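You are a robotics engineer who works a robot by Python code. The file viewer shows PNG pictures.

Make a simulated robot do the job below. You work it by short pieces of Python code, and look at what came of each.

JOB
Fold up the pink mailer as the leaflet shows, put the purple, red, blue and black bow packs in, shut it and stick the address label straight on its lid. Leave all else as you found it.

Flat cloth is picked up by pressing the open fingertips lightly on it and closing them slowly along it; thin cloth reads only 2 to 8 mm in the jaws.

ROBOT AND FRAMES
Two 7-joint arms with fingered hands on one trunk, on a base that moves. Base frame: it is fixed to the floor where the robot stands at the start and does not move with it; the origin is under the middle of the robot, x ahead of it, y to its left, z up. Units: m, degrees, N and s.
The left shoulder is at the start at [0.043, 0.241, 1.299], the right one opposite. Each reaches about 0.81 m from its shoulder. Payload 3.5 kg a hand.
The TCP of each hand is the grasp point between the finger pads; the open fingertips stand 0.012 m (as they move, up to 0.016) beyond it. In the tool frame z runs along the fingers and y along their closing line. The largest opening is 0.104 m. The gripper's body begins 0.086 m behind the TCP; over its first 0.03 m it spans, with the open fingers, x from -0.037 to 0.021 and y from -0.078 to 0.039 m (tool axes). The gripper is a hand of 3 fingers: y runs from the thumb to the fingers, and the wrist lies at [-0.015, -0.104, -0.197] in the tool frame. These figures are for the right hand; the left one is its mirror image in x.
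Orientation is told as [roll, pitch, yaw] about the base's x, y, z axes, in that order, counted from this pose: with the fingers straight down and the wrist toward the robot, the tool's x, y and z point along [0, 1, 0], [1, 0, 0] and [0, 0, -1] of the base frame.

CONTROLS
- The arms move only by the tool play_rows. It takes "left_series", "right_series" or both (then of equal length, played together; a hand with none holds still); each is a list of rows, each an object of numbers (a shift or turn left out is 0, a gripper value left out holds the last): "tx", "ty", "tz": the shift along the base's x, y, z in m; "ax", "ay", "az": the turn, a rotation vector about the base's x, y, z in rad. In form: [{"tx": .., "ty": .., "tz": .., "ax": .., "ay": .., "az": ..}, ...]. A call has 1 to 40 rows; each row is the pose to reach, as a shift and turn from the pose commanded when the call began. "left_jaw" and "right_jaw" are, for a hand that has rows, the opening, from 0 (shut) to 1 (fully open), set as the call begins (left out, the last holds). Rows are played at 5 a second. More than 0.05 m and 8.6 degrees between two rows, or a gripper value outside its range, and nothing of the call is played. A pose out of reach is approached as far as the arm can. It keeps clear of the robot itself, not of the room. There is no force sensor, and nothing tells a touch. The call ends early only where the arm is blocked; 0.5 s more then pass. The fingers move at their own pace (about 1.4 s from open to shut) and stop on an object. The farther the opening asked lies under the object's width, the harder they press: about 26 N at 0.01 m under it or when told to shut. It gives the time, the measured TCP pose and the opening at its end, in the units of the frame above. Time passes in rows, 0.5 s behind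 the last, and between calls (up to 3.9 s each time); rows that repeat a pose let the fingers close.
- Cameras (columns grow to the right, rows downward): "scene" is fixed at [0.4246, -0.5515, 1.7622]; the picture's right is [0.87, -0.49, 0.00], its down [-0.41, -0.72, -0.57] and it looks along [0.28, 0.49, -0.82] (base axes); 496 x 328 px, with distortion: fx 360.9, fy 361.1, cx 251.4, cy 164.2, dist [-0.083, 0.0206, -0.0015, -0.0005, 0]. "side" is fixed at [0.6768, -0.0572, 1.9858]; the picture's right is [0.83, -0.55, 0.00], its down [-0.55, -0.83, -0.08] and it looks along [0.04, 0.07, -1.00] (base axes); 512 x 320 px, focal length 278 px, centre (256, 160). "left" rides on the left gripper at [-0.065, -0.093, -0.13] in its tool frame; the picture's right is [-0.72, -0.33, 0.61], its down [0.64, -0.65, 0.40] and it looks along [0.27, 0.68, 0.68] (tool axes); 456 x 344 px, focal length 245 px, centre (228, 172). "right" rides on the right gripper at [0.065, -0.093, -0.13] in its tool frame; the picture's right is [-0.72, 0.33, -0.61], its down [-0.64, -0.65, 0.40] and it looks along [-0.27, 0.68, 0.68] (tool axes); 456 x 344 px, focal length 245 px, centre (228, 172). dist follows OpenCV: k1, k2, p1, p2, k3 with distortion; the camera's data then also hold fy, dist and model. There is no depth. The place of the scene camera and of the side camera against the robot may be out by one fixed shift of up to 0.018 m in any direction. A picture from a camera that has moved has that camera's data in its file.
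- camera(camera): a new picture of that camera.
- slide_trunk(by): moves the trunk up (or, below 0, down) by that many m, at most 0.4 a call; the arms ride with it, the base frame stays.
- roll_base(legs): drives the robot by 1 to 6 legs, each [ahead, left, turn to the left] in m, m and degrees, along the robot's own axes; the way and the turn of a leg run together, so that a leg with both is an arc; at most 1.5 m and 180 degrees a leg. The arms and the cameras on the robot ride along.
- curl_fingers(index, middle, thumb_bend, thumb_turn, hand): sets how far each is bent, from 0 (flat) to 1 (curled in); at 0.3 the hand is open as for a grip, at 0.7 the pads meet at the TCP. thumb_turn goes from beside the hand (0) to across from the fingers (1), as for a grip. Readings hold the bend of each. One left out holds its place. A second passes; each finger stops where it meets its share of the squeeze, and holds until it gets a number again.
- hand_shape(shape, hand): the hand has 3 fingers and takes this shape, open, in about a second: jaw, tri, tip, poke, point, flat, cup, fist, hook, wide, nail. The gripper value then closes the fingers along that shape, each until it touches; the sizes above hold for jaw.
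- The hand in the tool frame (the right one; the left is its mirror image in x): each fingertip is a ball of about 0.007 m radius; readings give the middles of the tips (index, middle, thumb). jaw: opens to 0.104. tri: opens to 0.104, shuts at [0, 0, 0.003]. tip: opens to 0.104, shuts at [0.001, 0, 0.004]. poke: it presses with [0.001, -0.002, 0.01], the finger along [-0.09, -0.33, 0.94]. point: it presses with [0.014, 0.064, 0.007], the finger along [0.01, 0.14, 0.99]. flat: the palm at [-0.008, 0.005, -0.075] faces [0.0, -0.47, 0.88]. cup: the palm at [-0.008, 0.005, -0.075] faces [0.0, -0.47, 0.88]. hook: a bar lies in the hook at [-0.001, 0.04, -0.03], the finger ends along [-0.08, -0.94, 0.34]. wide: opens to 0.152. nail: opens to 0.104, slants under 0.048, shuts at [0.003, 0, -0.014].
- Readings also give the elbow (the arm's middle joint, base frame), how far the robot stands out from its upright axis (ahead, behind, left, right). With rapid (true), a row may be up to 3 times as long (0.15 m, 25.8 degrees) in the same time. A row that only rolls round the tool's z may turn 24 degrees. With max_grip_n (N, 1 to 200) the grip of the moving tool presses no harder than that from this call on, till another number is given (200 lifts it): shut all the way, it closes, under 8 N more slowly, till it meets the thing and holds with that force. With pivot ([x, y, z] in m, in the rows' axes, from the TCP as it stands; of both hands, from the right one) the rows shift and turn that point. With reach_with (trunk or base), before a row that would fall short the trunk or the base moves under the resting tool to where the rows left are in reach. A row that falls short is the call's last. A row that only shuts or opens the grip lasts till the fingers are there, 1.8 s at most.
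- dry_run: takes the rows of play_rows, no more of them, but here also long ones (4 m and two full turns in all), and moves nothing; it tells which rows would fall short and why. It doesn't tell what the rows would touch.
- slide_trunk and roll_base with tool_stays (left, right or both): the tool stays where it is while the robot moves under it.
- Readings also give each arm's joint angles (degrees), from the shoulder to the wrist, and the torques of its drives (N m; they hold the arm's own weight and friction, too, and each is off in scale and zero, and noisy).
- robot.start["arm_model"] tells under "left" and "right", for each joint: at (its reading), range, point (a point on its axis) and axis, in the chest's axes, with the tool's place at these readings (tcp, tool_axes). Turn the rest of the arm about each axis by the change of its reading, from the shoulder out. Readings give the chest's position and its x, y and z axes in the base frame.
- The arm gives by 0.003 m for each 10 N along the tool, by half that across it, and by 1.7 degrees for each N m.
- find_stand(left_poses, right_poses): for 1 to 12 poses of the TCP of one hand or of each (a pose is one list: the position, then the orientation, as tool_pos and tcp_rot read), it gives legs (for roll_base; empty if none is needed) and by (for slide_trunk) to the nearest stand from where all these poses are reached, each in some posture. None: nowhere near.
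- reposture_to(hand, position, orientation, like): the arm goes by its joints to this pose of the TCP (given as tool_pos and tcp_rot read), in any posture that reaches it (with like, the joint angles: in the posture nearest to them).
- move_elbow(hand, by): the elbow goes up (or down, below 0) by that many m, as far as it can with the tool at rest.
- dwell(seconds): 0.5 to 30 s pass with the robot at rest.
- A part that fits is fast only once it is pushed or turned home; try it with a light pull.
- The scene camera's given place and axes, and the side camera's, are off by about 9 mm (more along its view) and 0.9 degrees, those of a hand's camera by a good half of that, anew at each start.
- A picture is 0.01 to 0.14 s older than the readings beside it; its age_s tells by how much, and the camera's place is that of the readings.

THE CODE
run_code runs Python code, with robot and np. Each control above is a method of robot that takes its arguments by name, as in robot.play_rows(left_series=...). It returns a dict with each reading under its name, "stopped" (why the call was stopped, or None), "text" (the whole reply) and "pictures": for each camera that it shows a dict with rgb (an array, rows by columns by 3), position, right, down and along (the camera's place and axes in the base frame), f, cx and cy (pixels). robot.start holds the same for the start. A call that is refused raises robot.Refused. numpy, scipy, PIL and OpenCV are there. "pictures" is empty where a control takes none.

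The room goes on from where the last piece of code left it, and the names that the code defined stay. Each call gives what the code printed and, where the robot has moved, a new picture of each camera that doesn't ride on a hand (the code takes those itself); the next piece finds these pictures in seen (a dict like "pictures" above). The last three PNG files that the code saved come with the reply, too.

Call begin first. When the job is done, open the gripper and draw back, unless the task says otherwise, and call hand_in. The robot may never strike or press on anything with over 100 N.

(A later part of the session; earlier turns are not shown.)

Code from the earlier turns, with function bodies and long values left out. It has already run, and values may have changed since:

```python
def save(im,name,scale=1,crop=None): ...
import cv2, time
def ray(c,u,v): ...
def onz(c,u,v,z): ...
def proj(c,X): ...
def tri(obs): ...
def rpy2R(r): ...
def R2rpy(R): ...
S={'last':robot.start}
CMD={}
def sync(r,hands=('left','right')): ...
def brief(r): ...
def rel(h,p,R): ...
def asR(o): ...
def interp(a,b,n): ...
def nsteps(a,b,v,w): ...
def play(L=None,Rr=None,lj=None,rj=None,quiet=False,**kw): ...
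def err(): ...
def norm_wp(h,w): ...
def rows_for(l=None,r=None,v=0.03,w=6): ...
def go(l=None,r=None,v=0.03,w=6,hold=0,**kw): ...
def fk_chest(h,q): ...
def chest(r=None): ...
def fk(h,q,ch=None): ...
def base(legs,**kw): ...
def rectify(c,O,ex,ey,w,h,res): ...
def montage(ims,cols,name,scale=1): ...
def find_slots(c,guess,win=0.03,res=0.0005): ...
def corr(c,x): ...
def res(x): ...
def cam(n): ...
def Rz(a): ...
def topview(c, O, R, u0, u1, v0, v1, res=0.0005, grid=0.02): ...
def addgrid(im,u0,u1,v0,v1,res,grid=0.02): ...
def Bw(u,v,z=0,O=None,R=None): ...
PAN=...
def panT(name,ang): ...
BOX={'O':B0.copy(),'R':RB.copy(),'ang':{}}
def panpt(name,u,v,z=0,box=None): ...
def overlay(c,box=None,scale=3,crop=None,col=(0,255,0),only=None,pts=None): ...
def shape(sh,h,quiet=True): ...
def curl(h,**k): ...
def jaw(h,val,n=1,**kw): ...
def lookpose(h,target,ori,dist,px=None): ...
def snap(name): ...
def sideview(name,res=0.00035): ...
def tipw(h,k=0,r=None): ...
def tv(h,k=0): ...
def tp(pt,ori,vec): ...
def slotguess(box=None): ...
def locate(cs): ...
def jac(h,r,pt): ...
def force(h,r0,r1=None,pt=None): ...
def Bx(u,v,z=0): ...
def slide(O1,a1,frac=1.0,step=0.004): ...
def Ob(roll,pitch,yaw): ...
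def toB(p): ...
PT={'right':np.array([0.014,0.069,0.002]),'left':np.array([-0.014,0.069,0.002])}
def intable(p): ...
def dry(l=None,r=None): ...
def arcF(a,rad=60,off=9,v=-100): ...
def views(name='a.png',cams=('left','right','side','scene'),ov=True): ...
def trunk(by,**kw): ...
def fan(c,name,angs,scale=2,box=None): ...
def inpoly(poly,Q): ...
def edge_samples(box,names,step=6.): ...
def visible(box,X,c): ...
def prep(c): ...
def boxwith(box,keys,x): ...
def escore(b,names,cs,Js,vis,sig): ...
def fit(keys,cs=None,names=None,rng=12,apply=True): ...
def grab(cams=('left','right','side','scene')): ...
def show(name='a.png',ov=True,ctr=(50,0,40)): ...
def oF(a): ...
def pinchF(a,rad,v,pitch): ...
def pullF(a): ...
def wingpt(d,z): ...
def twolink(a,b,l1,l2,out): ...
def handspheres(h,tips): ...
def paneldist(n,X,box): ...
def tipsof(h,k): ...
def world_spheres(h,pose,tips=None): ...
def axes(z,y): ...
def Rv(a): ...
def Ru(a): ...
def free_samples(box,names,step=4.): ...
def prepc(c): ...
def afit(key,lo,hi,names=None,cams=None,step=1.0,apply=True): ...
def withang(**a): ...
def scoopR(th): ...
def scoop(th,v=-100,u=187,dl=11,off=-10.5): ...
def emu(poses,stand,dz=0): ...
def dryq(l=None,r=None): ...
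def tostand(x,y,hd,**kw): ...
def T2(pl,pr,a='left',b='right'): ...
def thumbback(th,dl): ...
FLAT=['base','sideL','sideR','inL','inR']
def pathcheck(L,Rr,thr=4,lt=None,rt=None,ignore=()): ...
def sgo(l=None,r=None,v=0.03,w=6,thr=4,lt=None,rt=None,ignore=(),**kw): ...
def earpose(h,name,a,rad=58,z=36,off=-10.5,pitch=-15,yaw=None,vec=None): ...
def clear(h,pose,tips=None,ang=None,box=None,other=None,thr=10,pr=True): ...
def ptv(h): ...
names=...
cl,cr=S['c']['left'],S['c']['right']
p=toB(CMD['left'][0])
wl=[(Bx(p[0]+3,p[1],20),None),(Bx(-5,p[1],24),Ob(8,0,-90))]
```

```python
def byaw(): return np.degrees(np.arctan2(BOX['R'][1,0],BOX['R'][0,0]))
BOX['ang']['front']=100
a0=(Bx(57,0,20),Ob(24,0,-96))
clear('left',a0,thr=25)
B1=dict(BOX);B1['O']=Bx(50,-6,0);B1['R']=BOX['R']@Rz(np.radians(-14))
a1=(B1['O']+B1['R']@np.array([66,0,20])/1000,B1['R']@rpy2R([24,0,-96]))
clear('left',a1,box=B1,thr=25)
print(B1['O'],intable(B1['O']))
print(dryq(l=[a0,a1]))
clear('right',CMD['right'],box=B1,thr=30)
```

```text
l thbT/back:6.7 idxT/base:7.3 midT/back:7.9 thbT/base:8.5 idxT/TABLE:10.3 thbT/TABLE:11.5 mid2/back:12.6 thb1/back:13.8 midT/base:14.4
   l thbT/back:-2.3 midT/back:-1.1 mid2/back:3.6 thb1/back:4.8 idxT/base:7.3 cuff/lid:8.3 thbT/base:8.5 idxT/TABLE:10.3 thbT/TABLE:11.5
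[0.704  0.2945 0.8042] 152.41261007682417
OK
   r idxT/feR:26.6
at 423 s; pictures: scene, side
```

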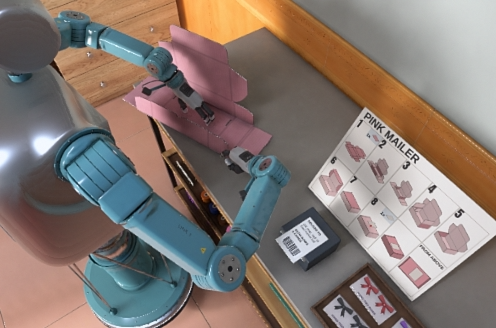

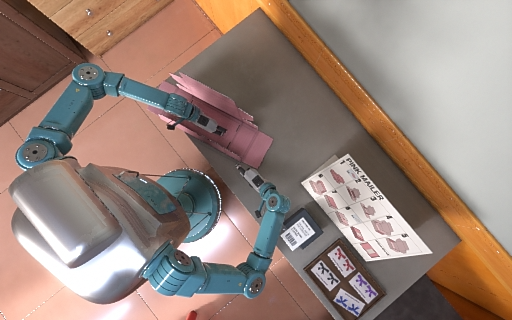

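```python
a1=(B1['O']+B1['R']@np.array([65,0,20])/1000,B1['R']@rpy2R([27,0,-96]))
go(l=[a0],v=0.015,w=4,quiet=True)
go(l=[a1],v=0.006,w=2,quiet=True)
BOX.update(B1)
go(l=[(Bx(15,10,26),Ob(10,0,-90))],v=0.015,w=4)
grab();fit(['u','yaw','v'],names=FLAT,rng=20);fit(['u','yaw','v'],names=FLAT+['front','feL','feR'],rng=6);afit('front',85,115,names=['front','feL','feR']);afit('back',80,105,names=['lid','tuck','wingL','wingR'])
show()
```

```text
t=428.8 stopped=None
 left: [0.7165 0.3083 0.832 ] [10.3, 0.2, -75.4] gap 0.0831 q [77.5, 28.1, -93.7, 76.2, 102.0, -42.2, -60.0]
 right: [ 0.6817 -0.0029  0.8232] [-0.2, -15.1, 95.8] gap 0.0003 q [16.0, 47.1, -20.6, 99.8, 94.2, -65.1, -68.3]
 err left [0.4 0.4 1.8] [ 0.3 -0.2  0.2] err right [-0.2 -0.9  1.1] [ 0.1 -0.2 -0.1]
fit [0.7049 0.2977 0.8042] 16.97 {'front': 100.0, 'back': 92.0}
fit [0.7051 0.297  0.8042] 17.17 {'front': 100.0, 'back': 92.0}
front 101.0 {'left': (101.0, 64.2), 'right': (102.0, 8.9), 'side': (87.0, 17.3), 'scene': (101.0, 3.2)}
back 91.0 {'left': (92.0, 17.3), 'right': (91.0, 25.2), 'side': (91.0, 24.5), 'scene': (92.0, 39.4)}
at 429 s; pictures: scene, side, a.png
```

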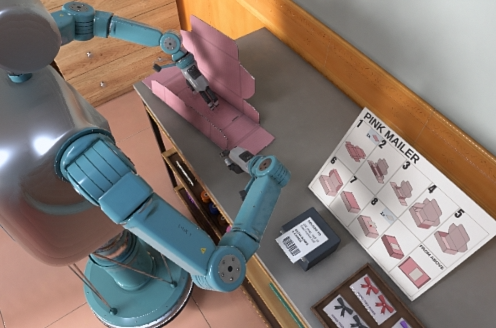

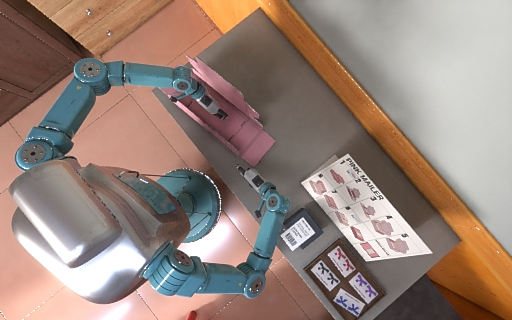

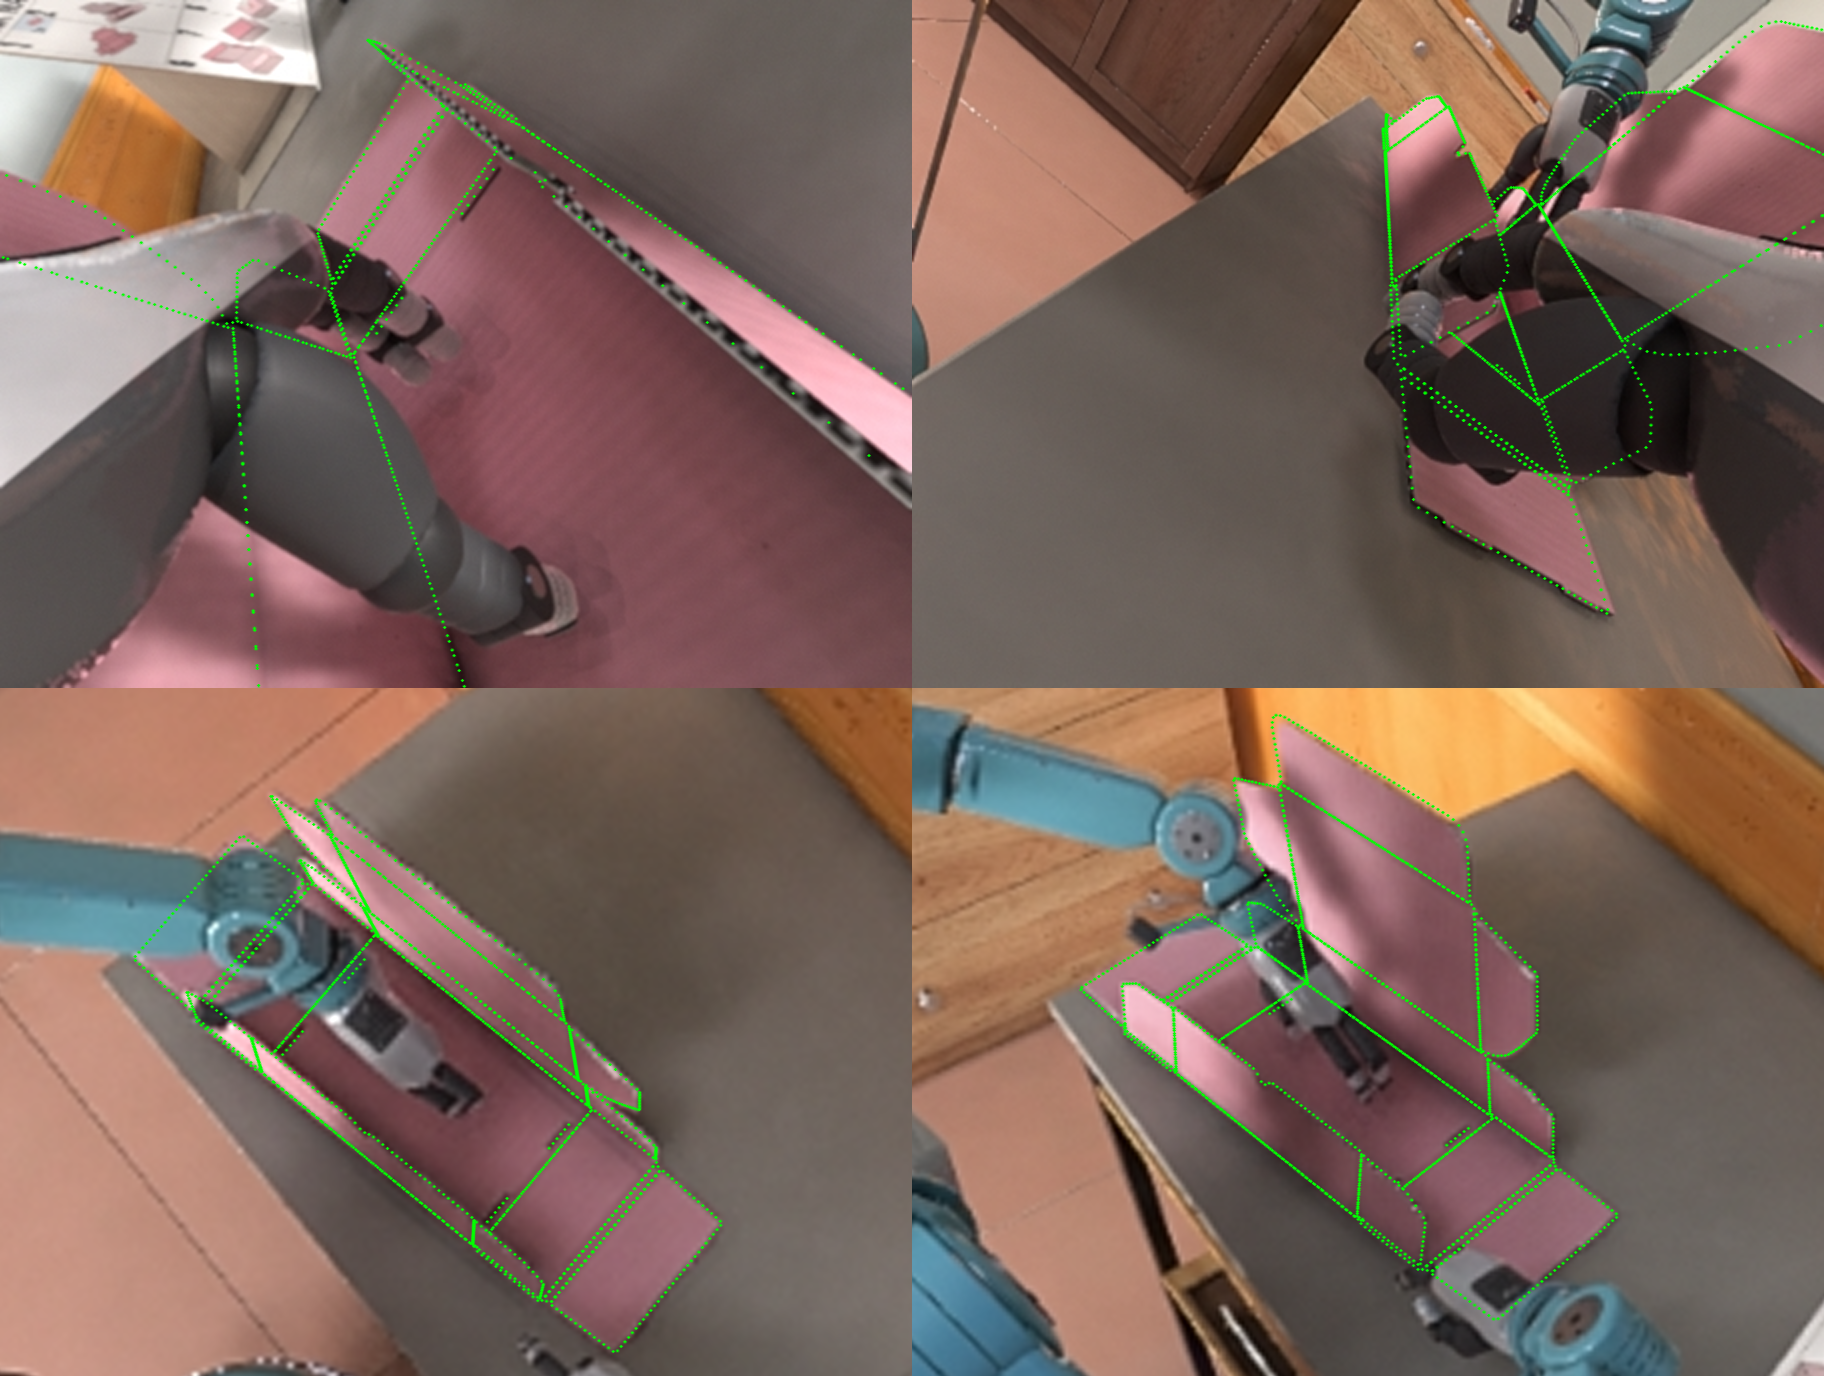

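```python
oH=Ob(5,0,-90)
clear('left',(Bx(5,20,8),oH),thr=25)
sgo(l=[(Bx(5,20,16),oH)],v=0.01,thr=2)
r0=S['last'];print(toB(r0['left_tool_pos']))
for z in (10,7,4,1,-2):
    go(l=[(Bx(5,20,z),oH)],v=0.003,quiet=True)
    r=S['last'];f=force('left',r0,pt=np.array(r['left_tool_pos']))
    print(z,np.round(toB(r['left_tool_pos']),1),f,r['left_bend'],r['left_fingertips'],r['stopped'])
    if abs(f[2])>26 or r['stopped']: break
err()
```

```text
l thbT/base:-3.9 idxT/base:-2.9 midT/base:-1.3 thbT/TABLE:-0.9 idxT/TABLE:0.1 midT/TABLE:1.7 idx2/base:7.0 idx2/TABLE:10.0 mid2/base:10.7
[ 3.975  20.9878 16.7   ]
10 [ 6.5 20.2 11.7] [-0.6 -0.2  0.2] [0.38, 0.38, 0.38, 0.98] [[-0.0063, 0.0474, 0.0032], [0.0109, 0.0483, 0.0031], [0.0001, -0.0505, 0.0034]] None
7 [ 6.7 20.1 11.3] [-0.6 -0.1  2.7] [0.38, 0.38, 0.38, 0.98] [[-0.0063, 0.0474, 0.0032], [0.0109, 0.0483, 0.0031], [0.0001, -0.0505, 0.0034]] None
4 [ 6.1 20.4 10. ] [-0.9  0.7  8.6] [0.38, 0.38, 0.38, 0.98] [[-0.0063, 0.0474, 0.0032], [0.0109, 0.0483, 0.0031], [0.0001, -0.0505, 0.0034]] None
1 [ 6.2 20.5 10. ] [-2.9  1.6 14.8] [0.38, 0.38, 0.39, 0.98] [[-0.0063, 0.0474, 0.0032], [0.0109, 0.0483, 0.0031], [0.0001, -0.0505, 0.0034]] None
-2 [ 6.6 18.8 10.3] [-3.8  1.7 19.5] [0.39, 0.38, 0.37, 0.98] [[-0.0063, 0.0474, 0.0032], [0.0109, 0.0483, 0.0031], [-0.0002, -0.0503, 0.0037]] None
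 err left [ 1.8 -0.7 12.3] [-0.6 -0.4  0.1] err right [-1.1 -1.1  1.2] [ 0.1 -0.2 -0.1]
at 433 s; pictures: scene, side
```

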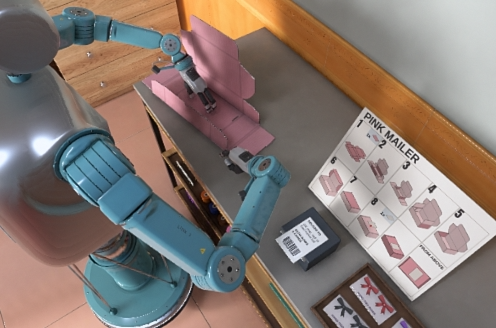

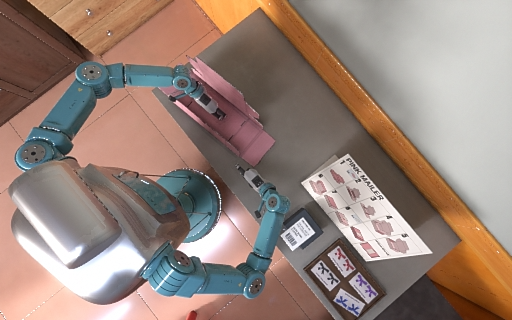

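```python
print(PT)
def frontpose(a,rad=60,v=-25,off=7.5,ori=None):
    pt=panpt('front',-(79+rad),v,off,withang(front=a));return tp(pt,Ob(0,-5,85) if ori is None else ori,tv('right',0))
for a in (101,90,75,60,50):
    clear('right',frontpose(a),ang={'front':a,'back':91},other=(CMD['left'],None),thr=25)
p_in=frontpose(101,off=14)
up=(p_in[0]+[0,0,0.05],p_in[1])
up0=(CMD['right'][0]+[0,0,0.10],CMD['right'][1])
print(dryq(r=[up0,up,p_in]+[frontpose(a) for a in (101,90,75,60,50)]))
L,Rr=rows_for(None,[up0,up,p_in],0.008,3);print(pathcheck(L,Rr,12)[:8])
```

```text
{'right': array([0.0134, 0.0658, 0.002 ]), 'left': array([-0.014,  0.069,  0.002])}
   r thb1/front:-4.0 thbT/front:-2.5 idx2/front:-2.4 idxT/front:0.3 idx1/front:8.7 mid1/front:21.0 thb0/front:21.7 mid2/front:22.0 thb1/feR:24.9
   r thb1/front:-2.3 thbT/front:-0.8 idx2/front:0.1 idxT/front:0.3 idx1/front:10.8 thb0/front:23.4 mid1/front:23.8 mid2/front:24.8
   r idxT/front:0.3 thb1/front:0.4 thbT/front:1.9 idx2/front:2.5 idx1/front:14.3
   r idxT/front:0.3 thb1/front:4.1 idx2/front:4.7 thbT/front:5.6 idx1/front:18.2
   r idxT/front:0.3 idx2/front:6.0 thb1/front:6.8 thbT/front:8.3 idx1/front:20.8
OK
[(-3.7, 'r', 'thb1', 'front', 45), (-2.2, 'r', 'thbT', 'front', 45), (2.9, 'r', 'thb1', 'front', 44), (3.9, 'r', 'idx2', 'front', 44), (4.1, 'r', 'idx2', 'front', 45), (4.1, 'r', 'idxT', 'front', 43), (4.4, 'r', 'thbT', 'front', 44), (5.4, 'r', 'idxT', 'front', 44)]
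at 433 s; pictures: scene, side
```

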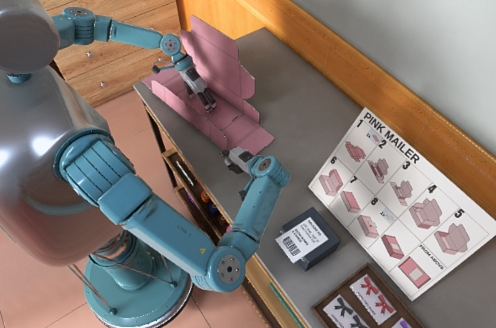

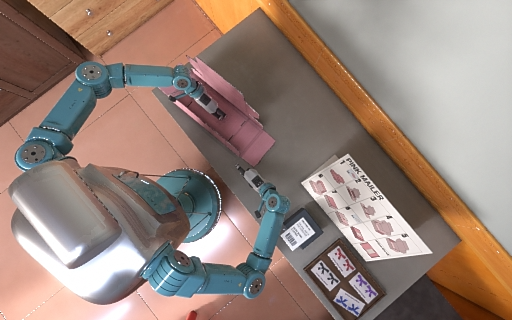

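```python
oF_=Ob(0,-3,104)
for a in (101,90,75,60,50):
    clear('right',frontpose(a,ori=oF_),ang={'front':a,'back':91},other=(CMD['left'],None),thr=25)
p_in=frontpose(101,off=16,ori=oF_)
up=(p_in[0]+[0,0,0.045],p_in[1])
up0=(CMD['right'][0]+[0,0,0.10],CMD['right'][1])
sgo(r=[up0,up,p_in],v=0.025,thr=4)
brief(S['last']);r_ref=S['last']
grab();show()
```

```text
r idx2/front:-0.2 idxT/front:0.3 thbT/front:6.0 thb1/front:7.5 idx1/front:11.4
   r idxT/front:0.3 idx2/front:1.6 thbT/front:8.7 thb1/front:10.4 idx1/front:13.8
   r idxT/front:0.3 idx2/front:4.0 thbT/front:12.5 thb1/front:14.2 idx1/front:17.6
   r idxT/front:0.3 idx2/front:6.1 thbT/front:16.4 thb1/front:17.9 idx1/front:21.5
   r idxT/front:0.3 idx2/front:7.3 thbT/front:18.9 thb1/front:20.0 idx1/front:24.1
t=436.1 stopped=None
 left: [0.7061 0.3171 0.8142] [5.5, -0.5, -72.5] gap 0.083 q [74.6, 27.9, -92.0, 72.2, 105.2, -44.5, -61.5]
 right: [0.7066 0.2086 0.8583] [-0.1, -2.8, 121.4] gap 0.0003 q [56.6, 13.1, -48.6, 69.2, 78.9, -81.8, -66.6]
at 436 s; pictures: scene, side, a.png
```

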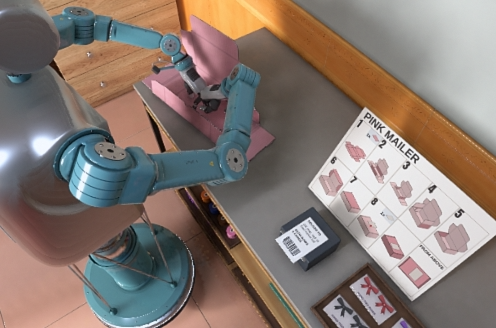

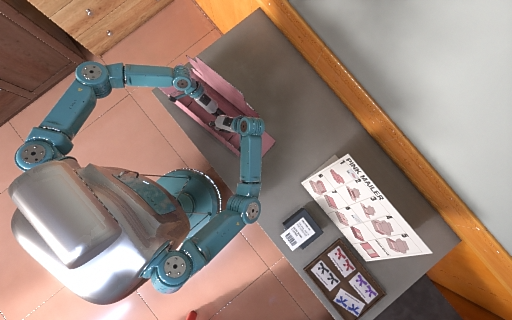

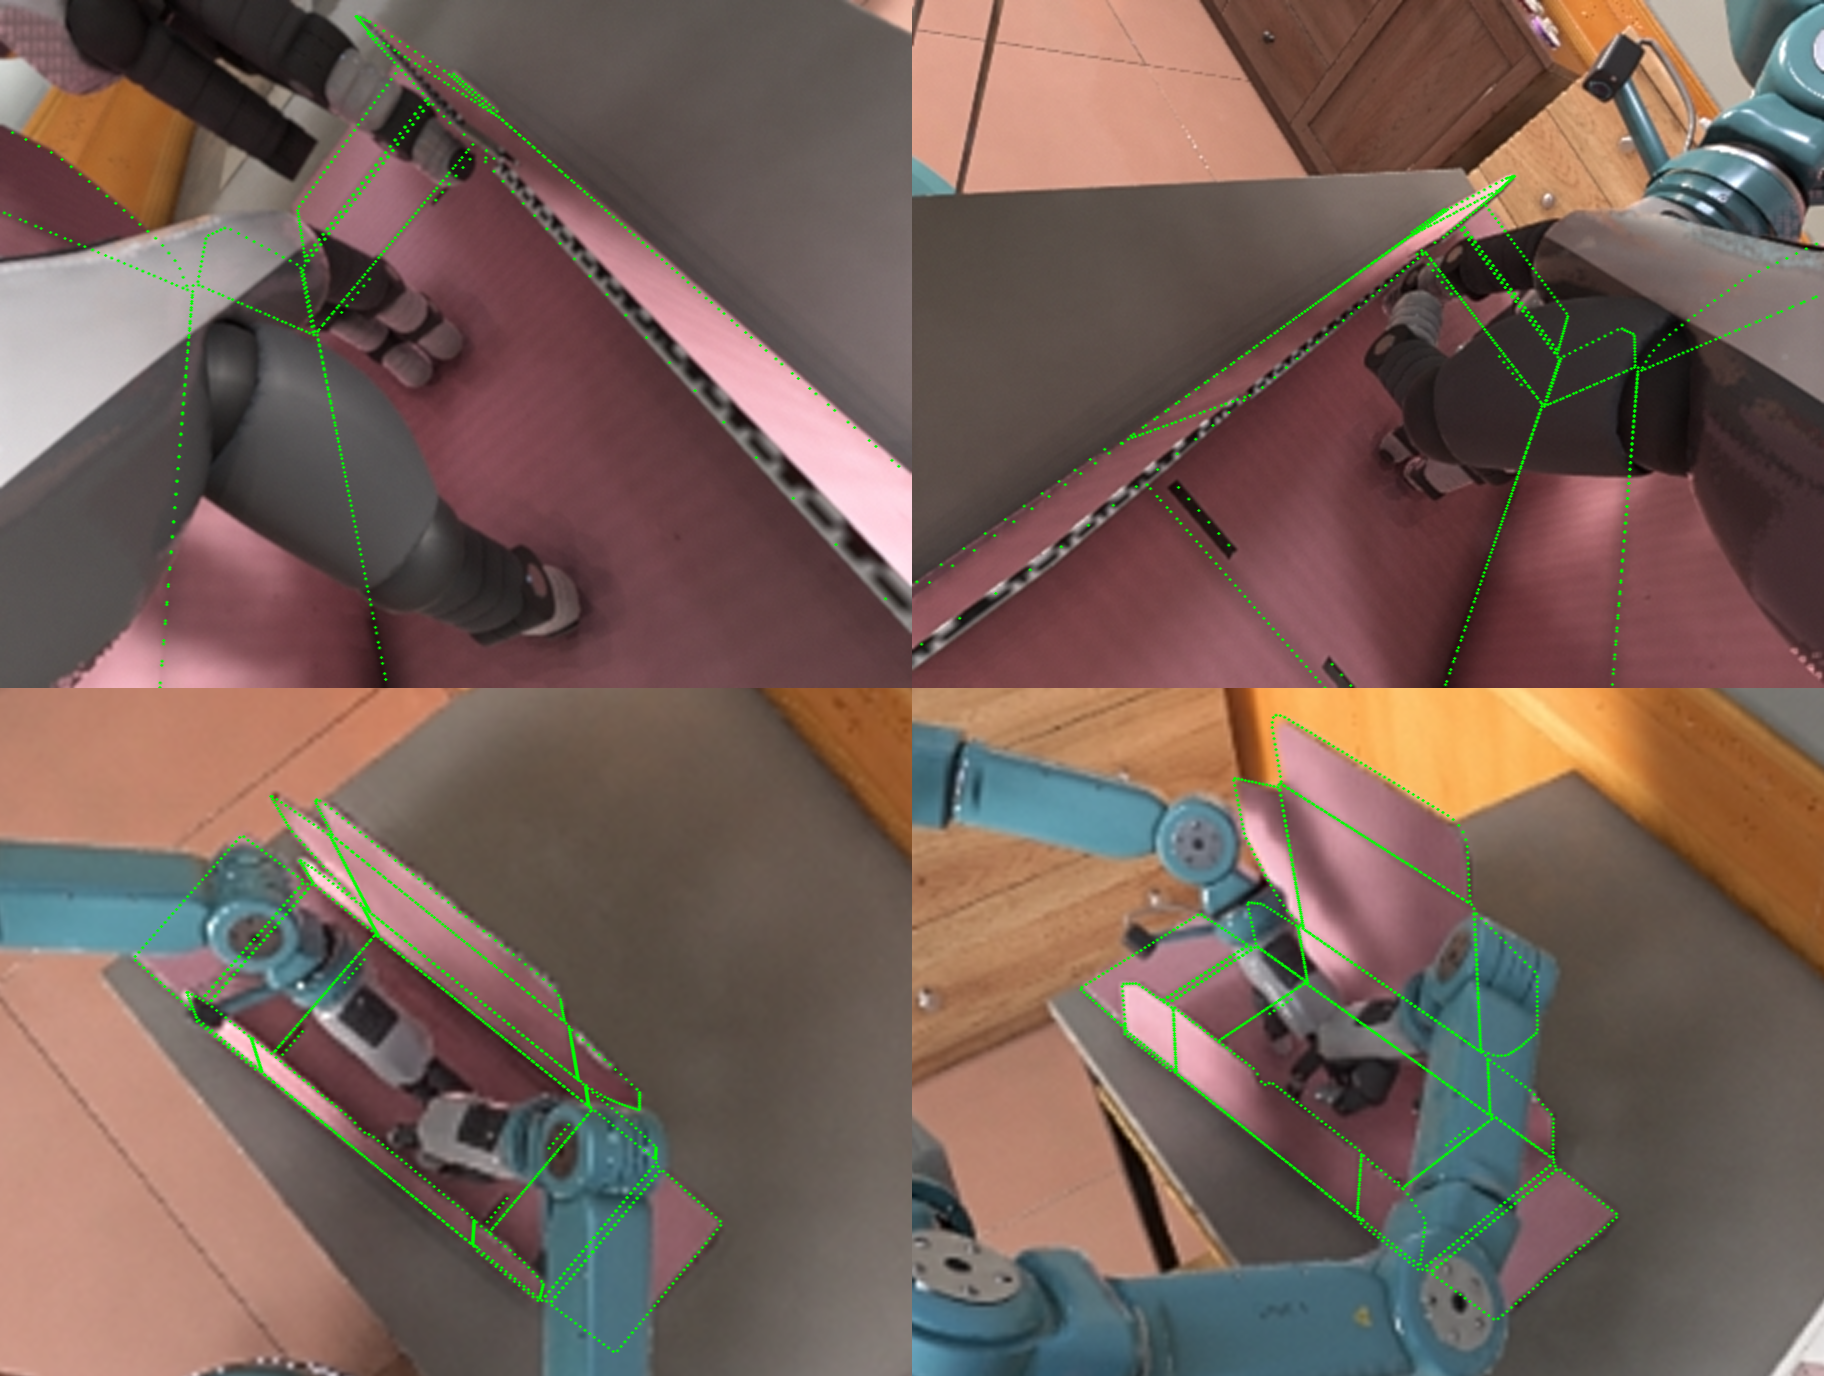

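```python
def fB(h,r0,pt=None): return np.round(BOX['R'].T@force(h,r0,pt=pt),1)
for a in (95,85,75,62):
    go(r=[frontpose(a,ori=oF_)],v=0.006,quiet=True)
    print(a,fB('right',r_ref),np.round(toB(tipw('right')),1),S['last']['stopped'])
grab();fit(['u','yaw','v'],names=FLAT,rng=6);afit('front',50,100,names=['front','feL','feR'])
go(r=[frontpose(a,ori=oF_) for a in (75,90,101)]+[p_in],v=0.005,quiet=True)
grab();afit('front',70,110,names=['front','feL','feR']);show()
```

```text
95 [ 1.2  0.6 -0.5] [-67.1 -27.8  60. ] None
85 [ 0.8 -0.4  0.8] [-78.1 -28.5  61.9] None
75 [ 2.2 -2.   2. ] [-88.3 -25.4  60. ] None
62 [2.6 0.  1.1] [-98.6 -23.1  58.3] None
fit [0.7063 0.2947 0.8042] 16.87 {'front': 101.0, 'back': 91.0}
front 64.0 {'left': (65.0, 19.2), 'right': (63.0, 63.9), 'side': (62.0, 16.4), 'scene': (64.0, 20.7)}
front 81.0 {'left': (81.0, 33.1), 'right': (82.0, 58.8), 'side': (78.0, 18.3), 'scene': (70.0, 16.8)}
at 444 s; pictures: scene, side, a.png
```

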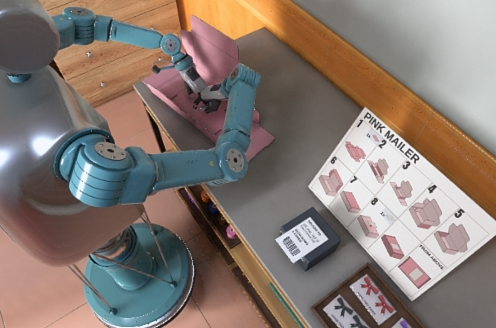

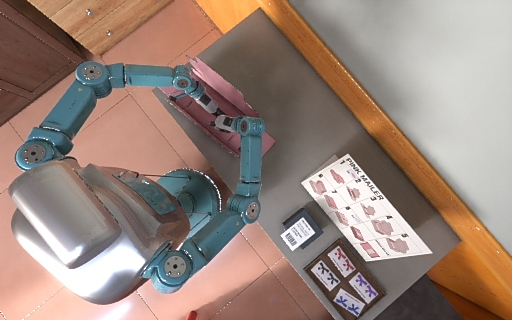

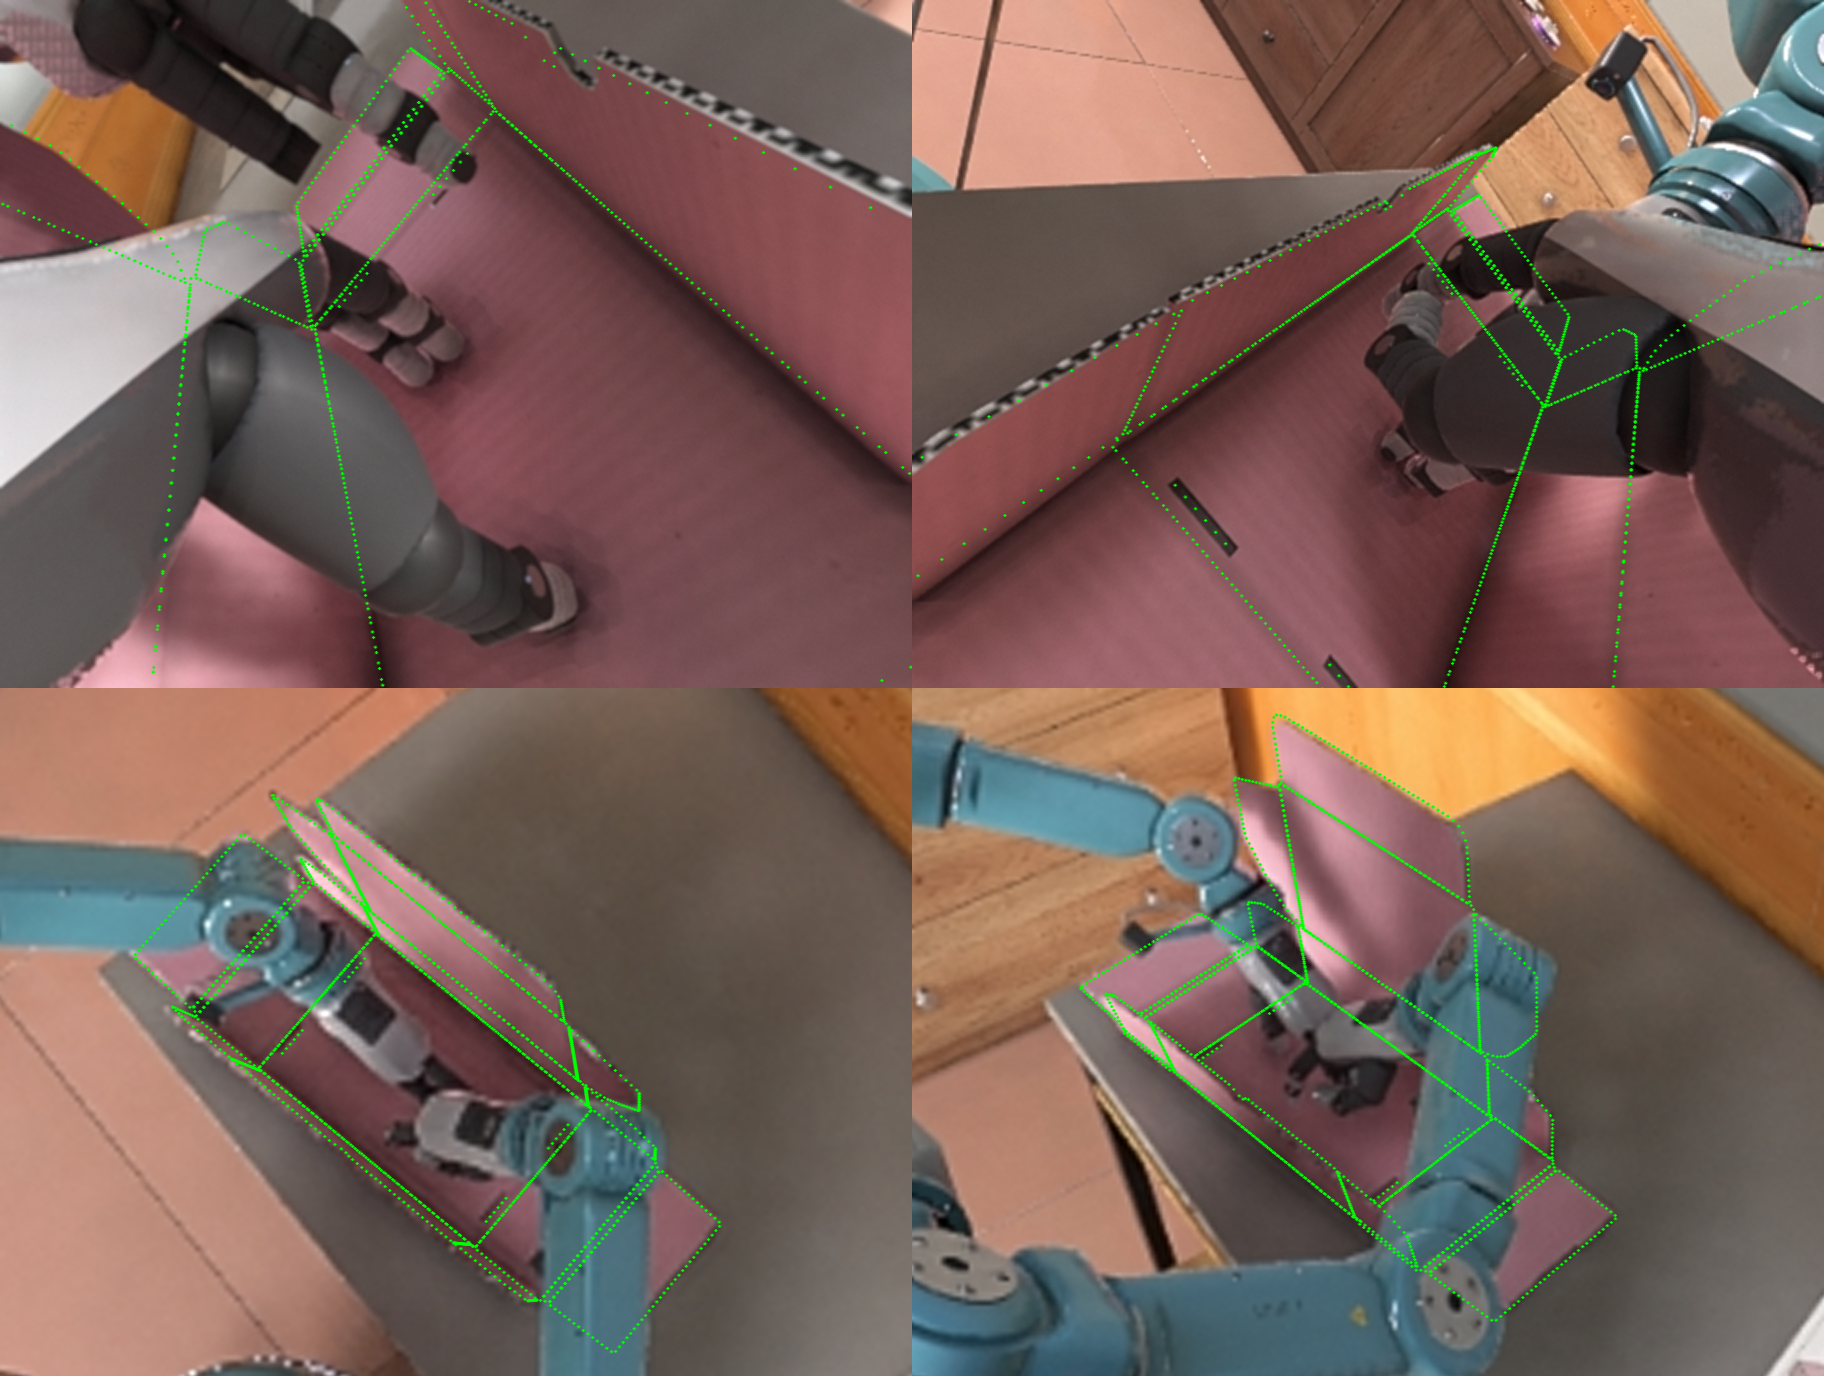

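```python
BOX['ang']['front']=80
vec=tv('right',0)
def EP(a,**k): return earpose('right','feR',a,vec=vec,**{'z':32,'rad':60,**k})
for a in (0,20,45,70,90,110,130):
    clear('right',EP(a),ang={**BOX['ang'],'feR':a},other=(CMD['left'],None),thr=15)
e0=EP(0,off=-22)
up=(CMD['right'][0]+[0,0,0.05],CMD['right'][1])
e0u=(e0[0]+[0,0,0.075],e0[1])
sgo(r=[up,e0u,e0],v=0.025)
r_ref=S['last']
for a in (0,15,30,45):
    go(r=[EP(a)],v=0.006,quiet=True)
    print(a,fB('right',r_ref),np.round(toB(tipw('right')),1),S['last']['stopped'])
grab();fit(['u','yaw','v'],names=FLAT,rng=8);afit('front',70,105,names=['front']);afit('feR',0,60);show()
```

```text
r idx2/feR:-1.0 idxT/feR:0.7 idx1/feR:1.6
   r idxT/feR:0.7 idx2/feR:2.0 idx1/feR:6.8
   r idxT/feR:0.7 idx2/feR:4.4 idx1/feR:13.4
   r idxT/feR:0.7 idx2/feR:6.1
   r idxT/feR:0.7 idx2/feR:6.6
   r idxT/feR:0.7 idx2/feR:6.5
   r idxT/feR:0.7 idx2/feR:5.6
0 [ 0.5 -0.3  0.1] [ -97.4 -180.7   31. ] None
15 [-0.5 -0.2 -0.1] [ -81.5 -182.1   32.9] None
30 [-1.5 -0.5 -1. ] [ -64.4 -178.7   36. ] None
45 [-1.2 -1.5 -0.9] [ -50.8 -169.7   37.8] None
fit [0.7046 0.2976 0.8042] 16.87 {'front': 80.0, 'back': 91.0}
front 90.0 {'left': (90.0, 54.6), 'right': (87.0, 7.9), 'side': (90.0, 9.1), 'scene': (70.0, 9.9)}
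feR 37.0 {'left': (37.0, 12.4), 'right': (0.0, 3.5), 'side': (0.0, 7.5), 'scene': (1.0, 5.0)}
at 451 s; pictures: scene, side, a.png
```

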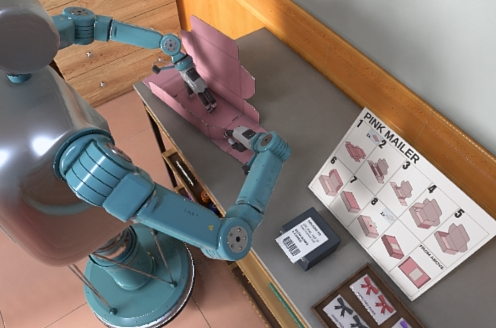

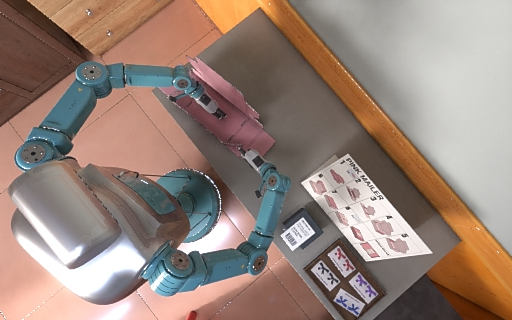

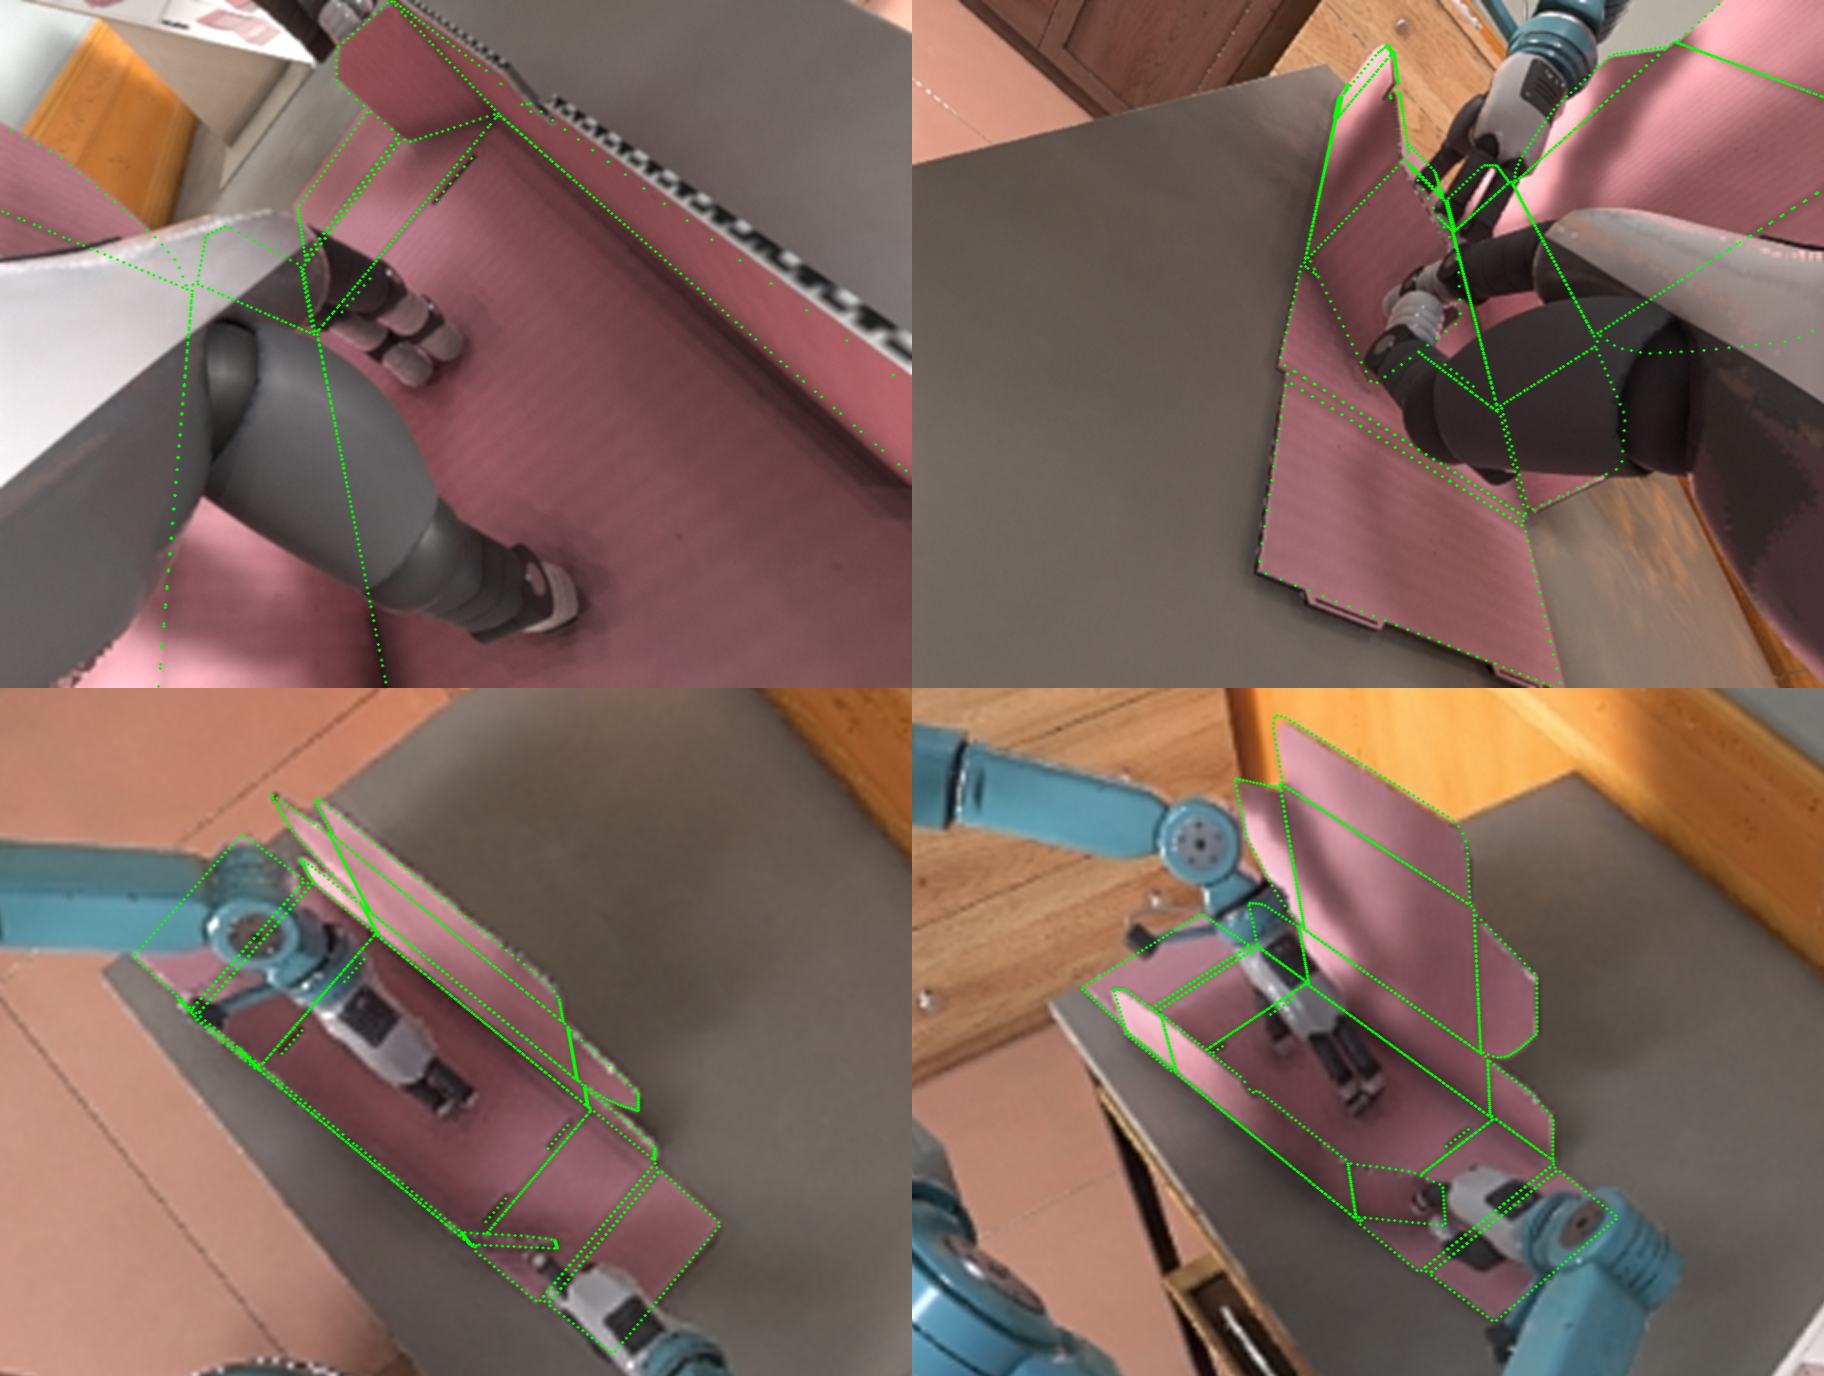

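```python
BOX['ang']['front']=89
for a in (55,70,85,100,110,120):
    go(r=[EP(a)],v=0.007,quiet=True)
    f=fB('right',r_ref);print(a,f,np.round(toB(tipw('right')),1),S['last']['right_bend'],S['last']['stopped'])
    if np.linalg.norm(f)>8: break
grab();afit('front',80,100,names=['front']);afit('feR',70,130)
go(r=[EP(a) for a in (110,100,90,80,70)],v=0.005,quiet=True)
grab();fit(['u','yaw','v'],names=FLAT,rng=6);afit('front',80,100,names=['front']);afit('feR',60,130);show()
```

```text
55 [-1.6 -2.5  0.4] [ -39.  -162.2   35. ] [0.28, 1.0, 0.99, 0.87] None
70 [-1.7 -4.   0.7] [ -27.6 -154.8   32.7] [0.31, 1.0, 0.99, 0.87] None
85 [-0.5 -3.5  0.3] [ -21.4 -135.3   35.4] [0.28, 1.0, 0.99, 0.87] None
100 [-1.3 -5.4  1.4] [ -20.6 -121.7   34.2] [0.29, 1.0, 0.99, 0.87] None
110 [-0.7 -5.5  1.8] [ -20.3 -110.1   35. ] [0.3, 1.0, 0.99, 0.87] None
120 [-0.4 -5.   0.6] [-24.7 -99.3  36.5] [0.29, 1.0, 0.99, 0.87] None
front 90.0 {'left': (90.0, 52.1), 'right': (87.0, 10.2), 'side': (89.0, 3.7), 'scene': (88.0, 1.3)}
feR 123.0 {'left': (125.0, 14.9), 'right': (122.0, 6.0), 'side': (130.0, 2.5), 'scene': (70.0, 1.4)}
fit [0.7056 0.2969 0.8042] 16.47 {'front': 90.0, 'back': 91.0, 'feR': 123.0}
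front 89.0 {'left': (89.0, 55.8), 'right': (86.0, 7.0), 'side': (88.0, 3.7), 'scene': (87.0, 1.2)}
feR 80.0 {'left': (81.0, 11.0), 'right': (65.0, 5.8), 'side': (60.0, 0.5), 'scene': (60.0, 0.5)}
at 460 s; pictures: scene, side, a.png
```

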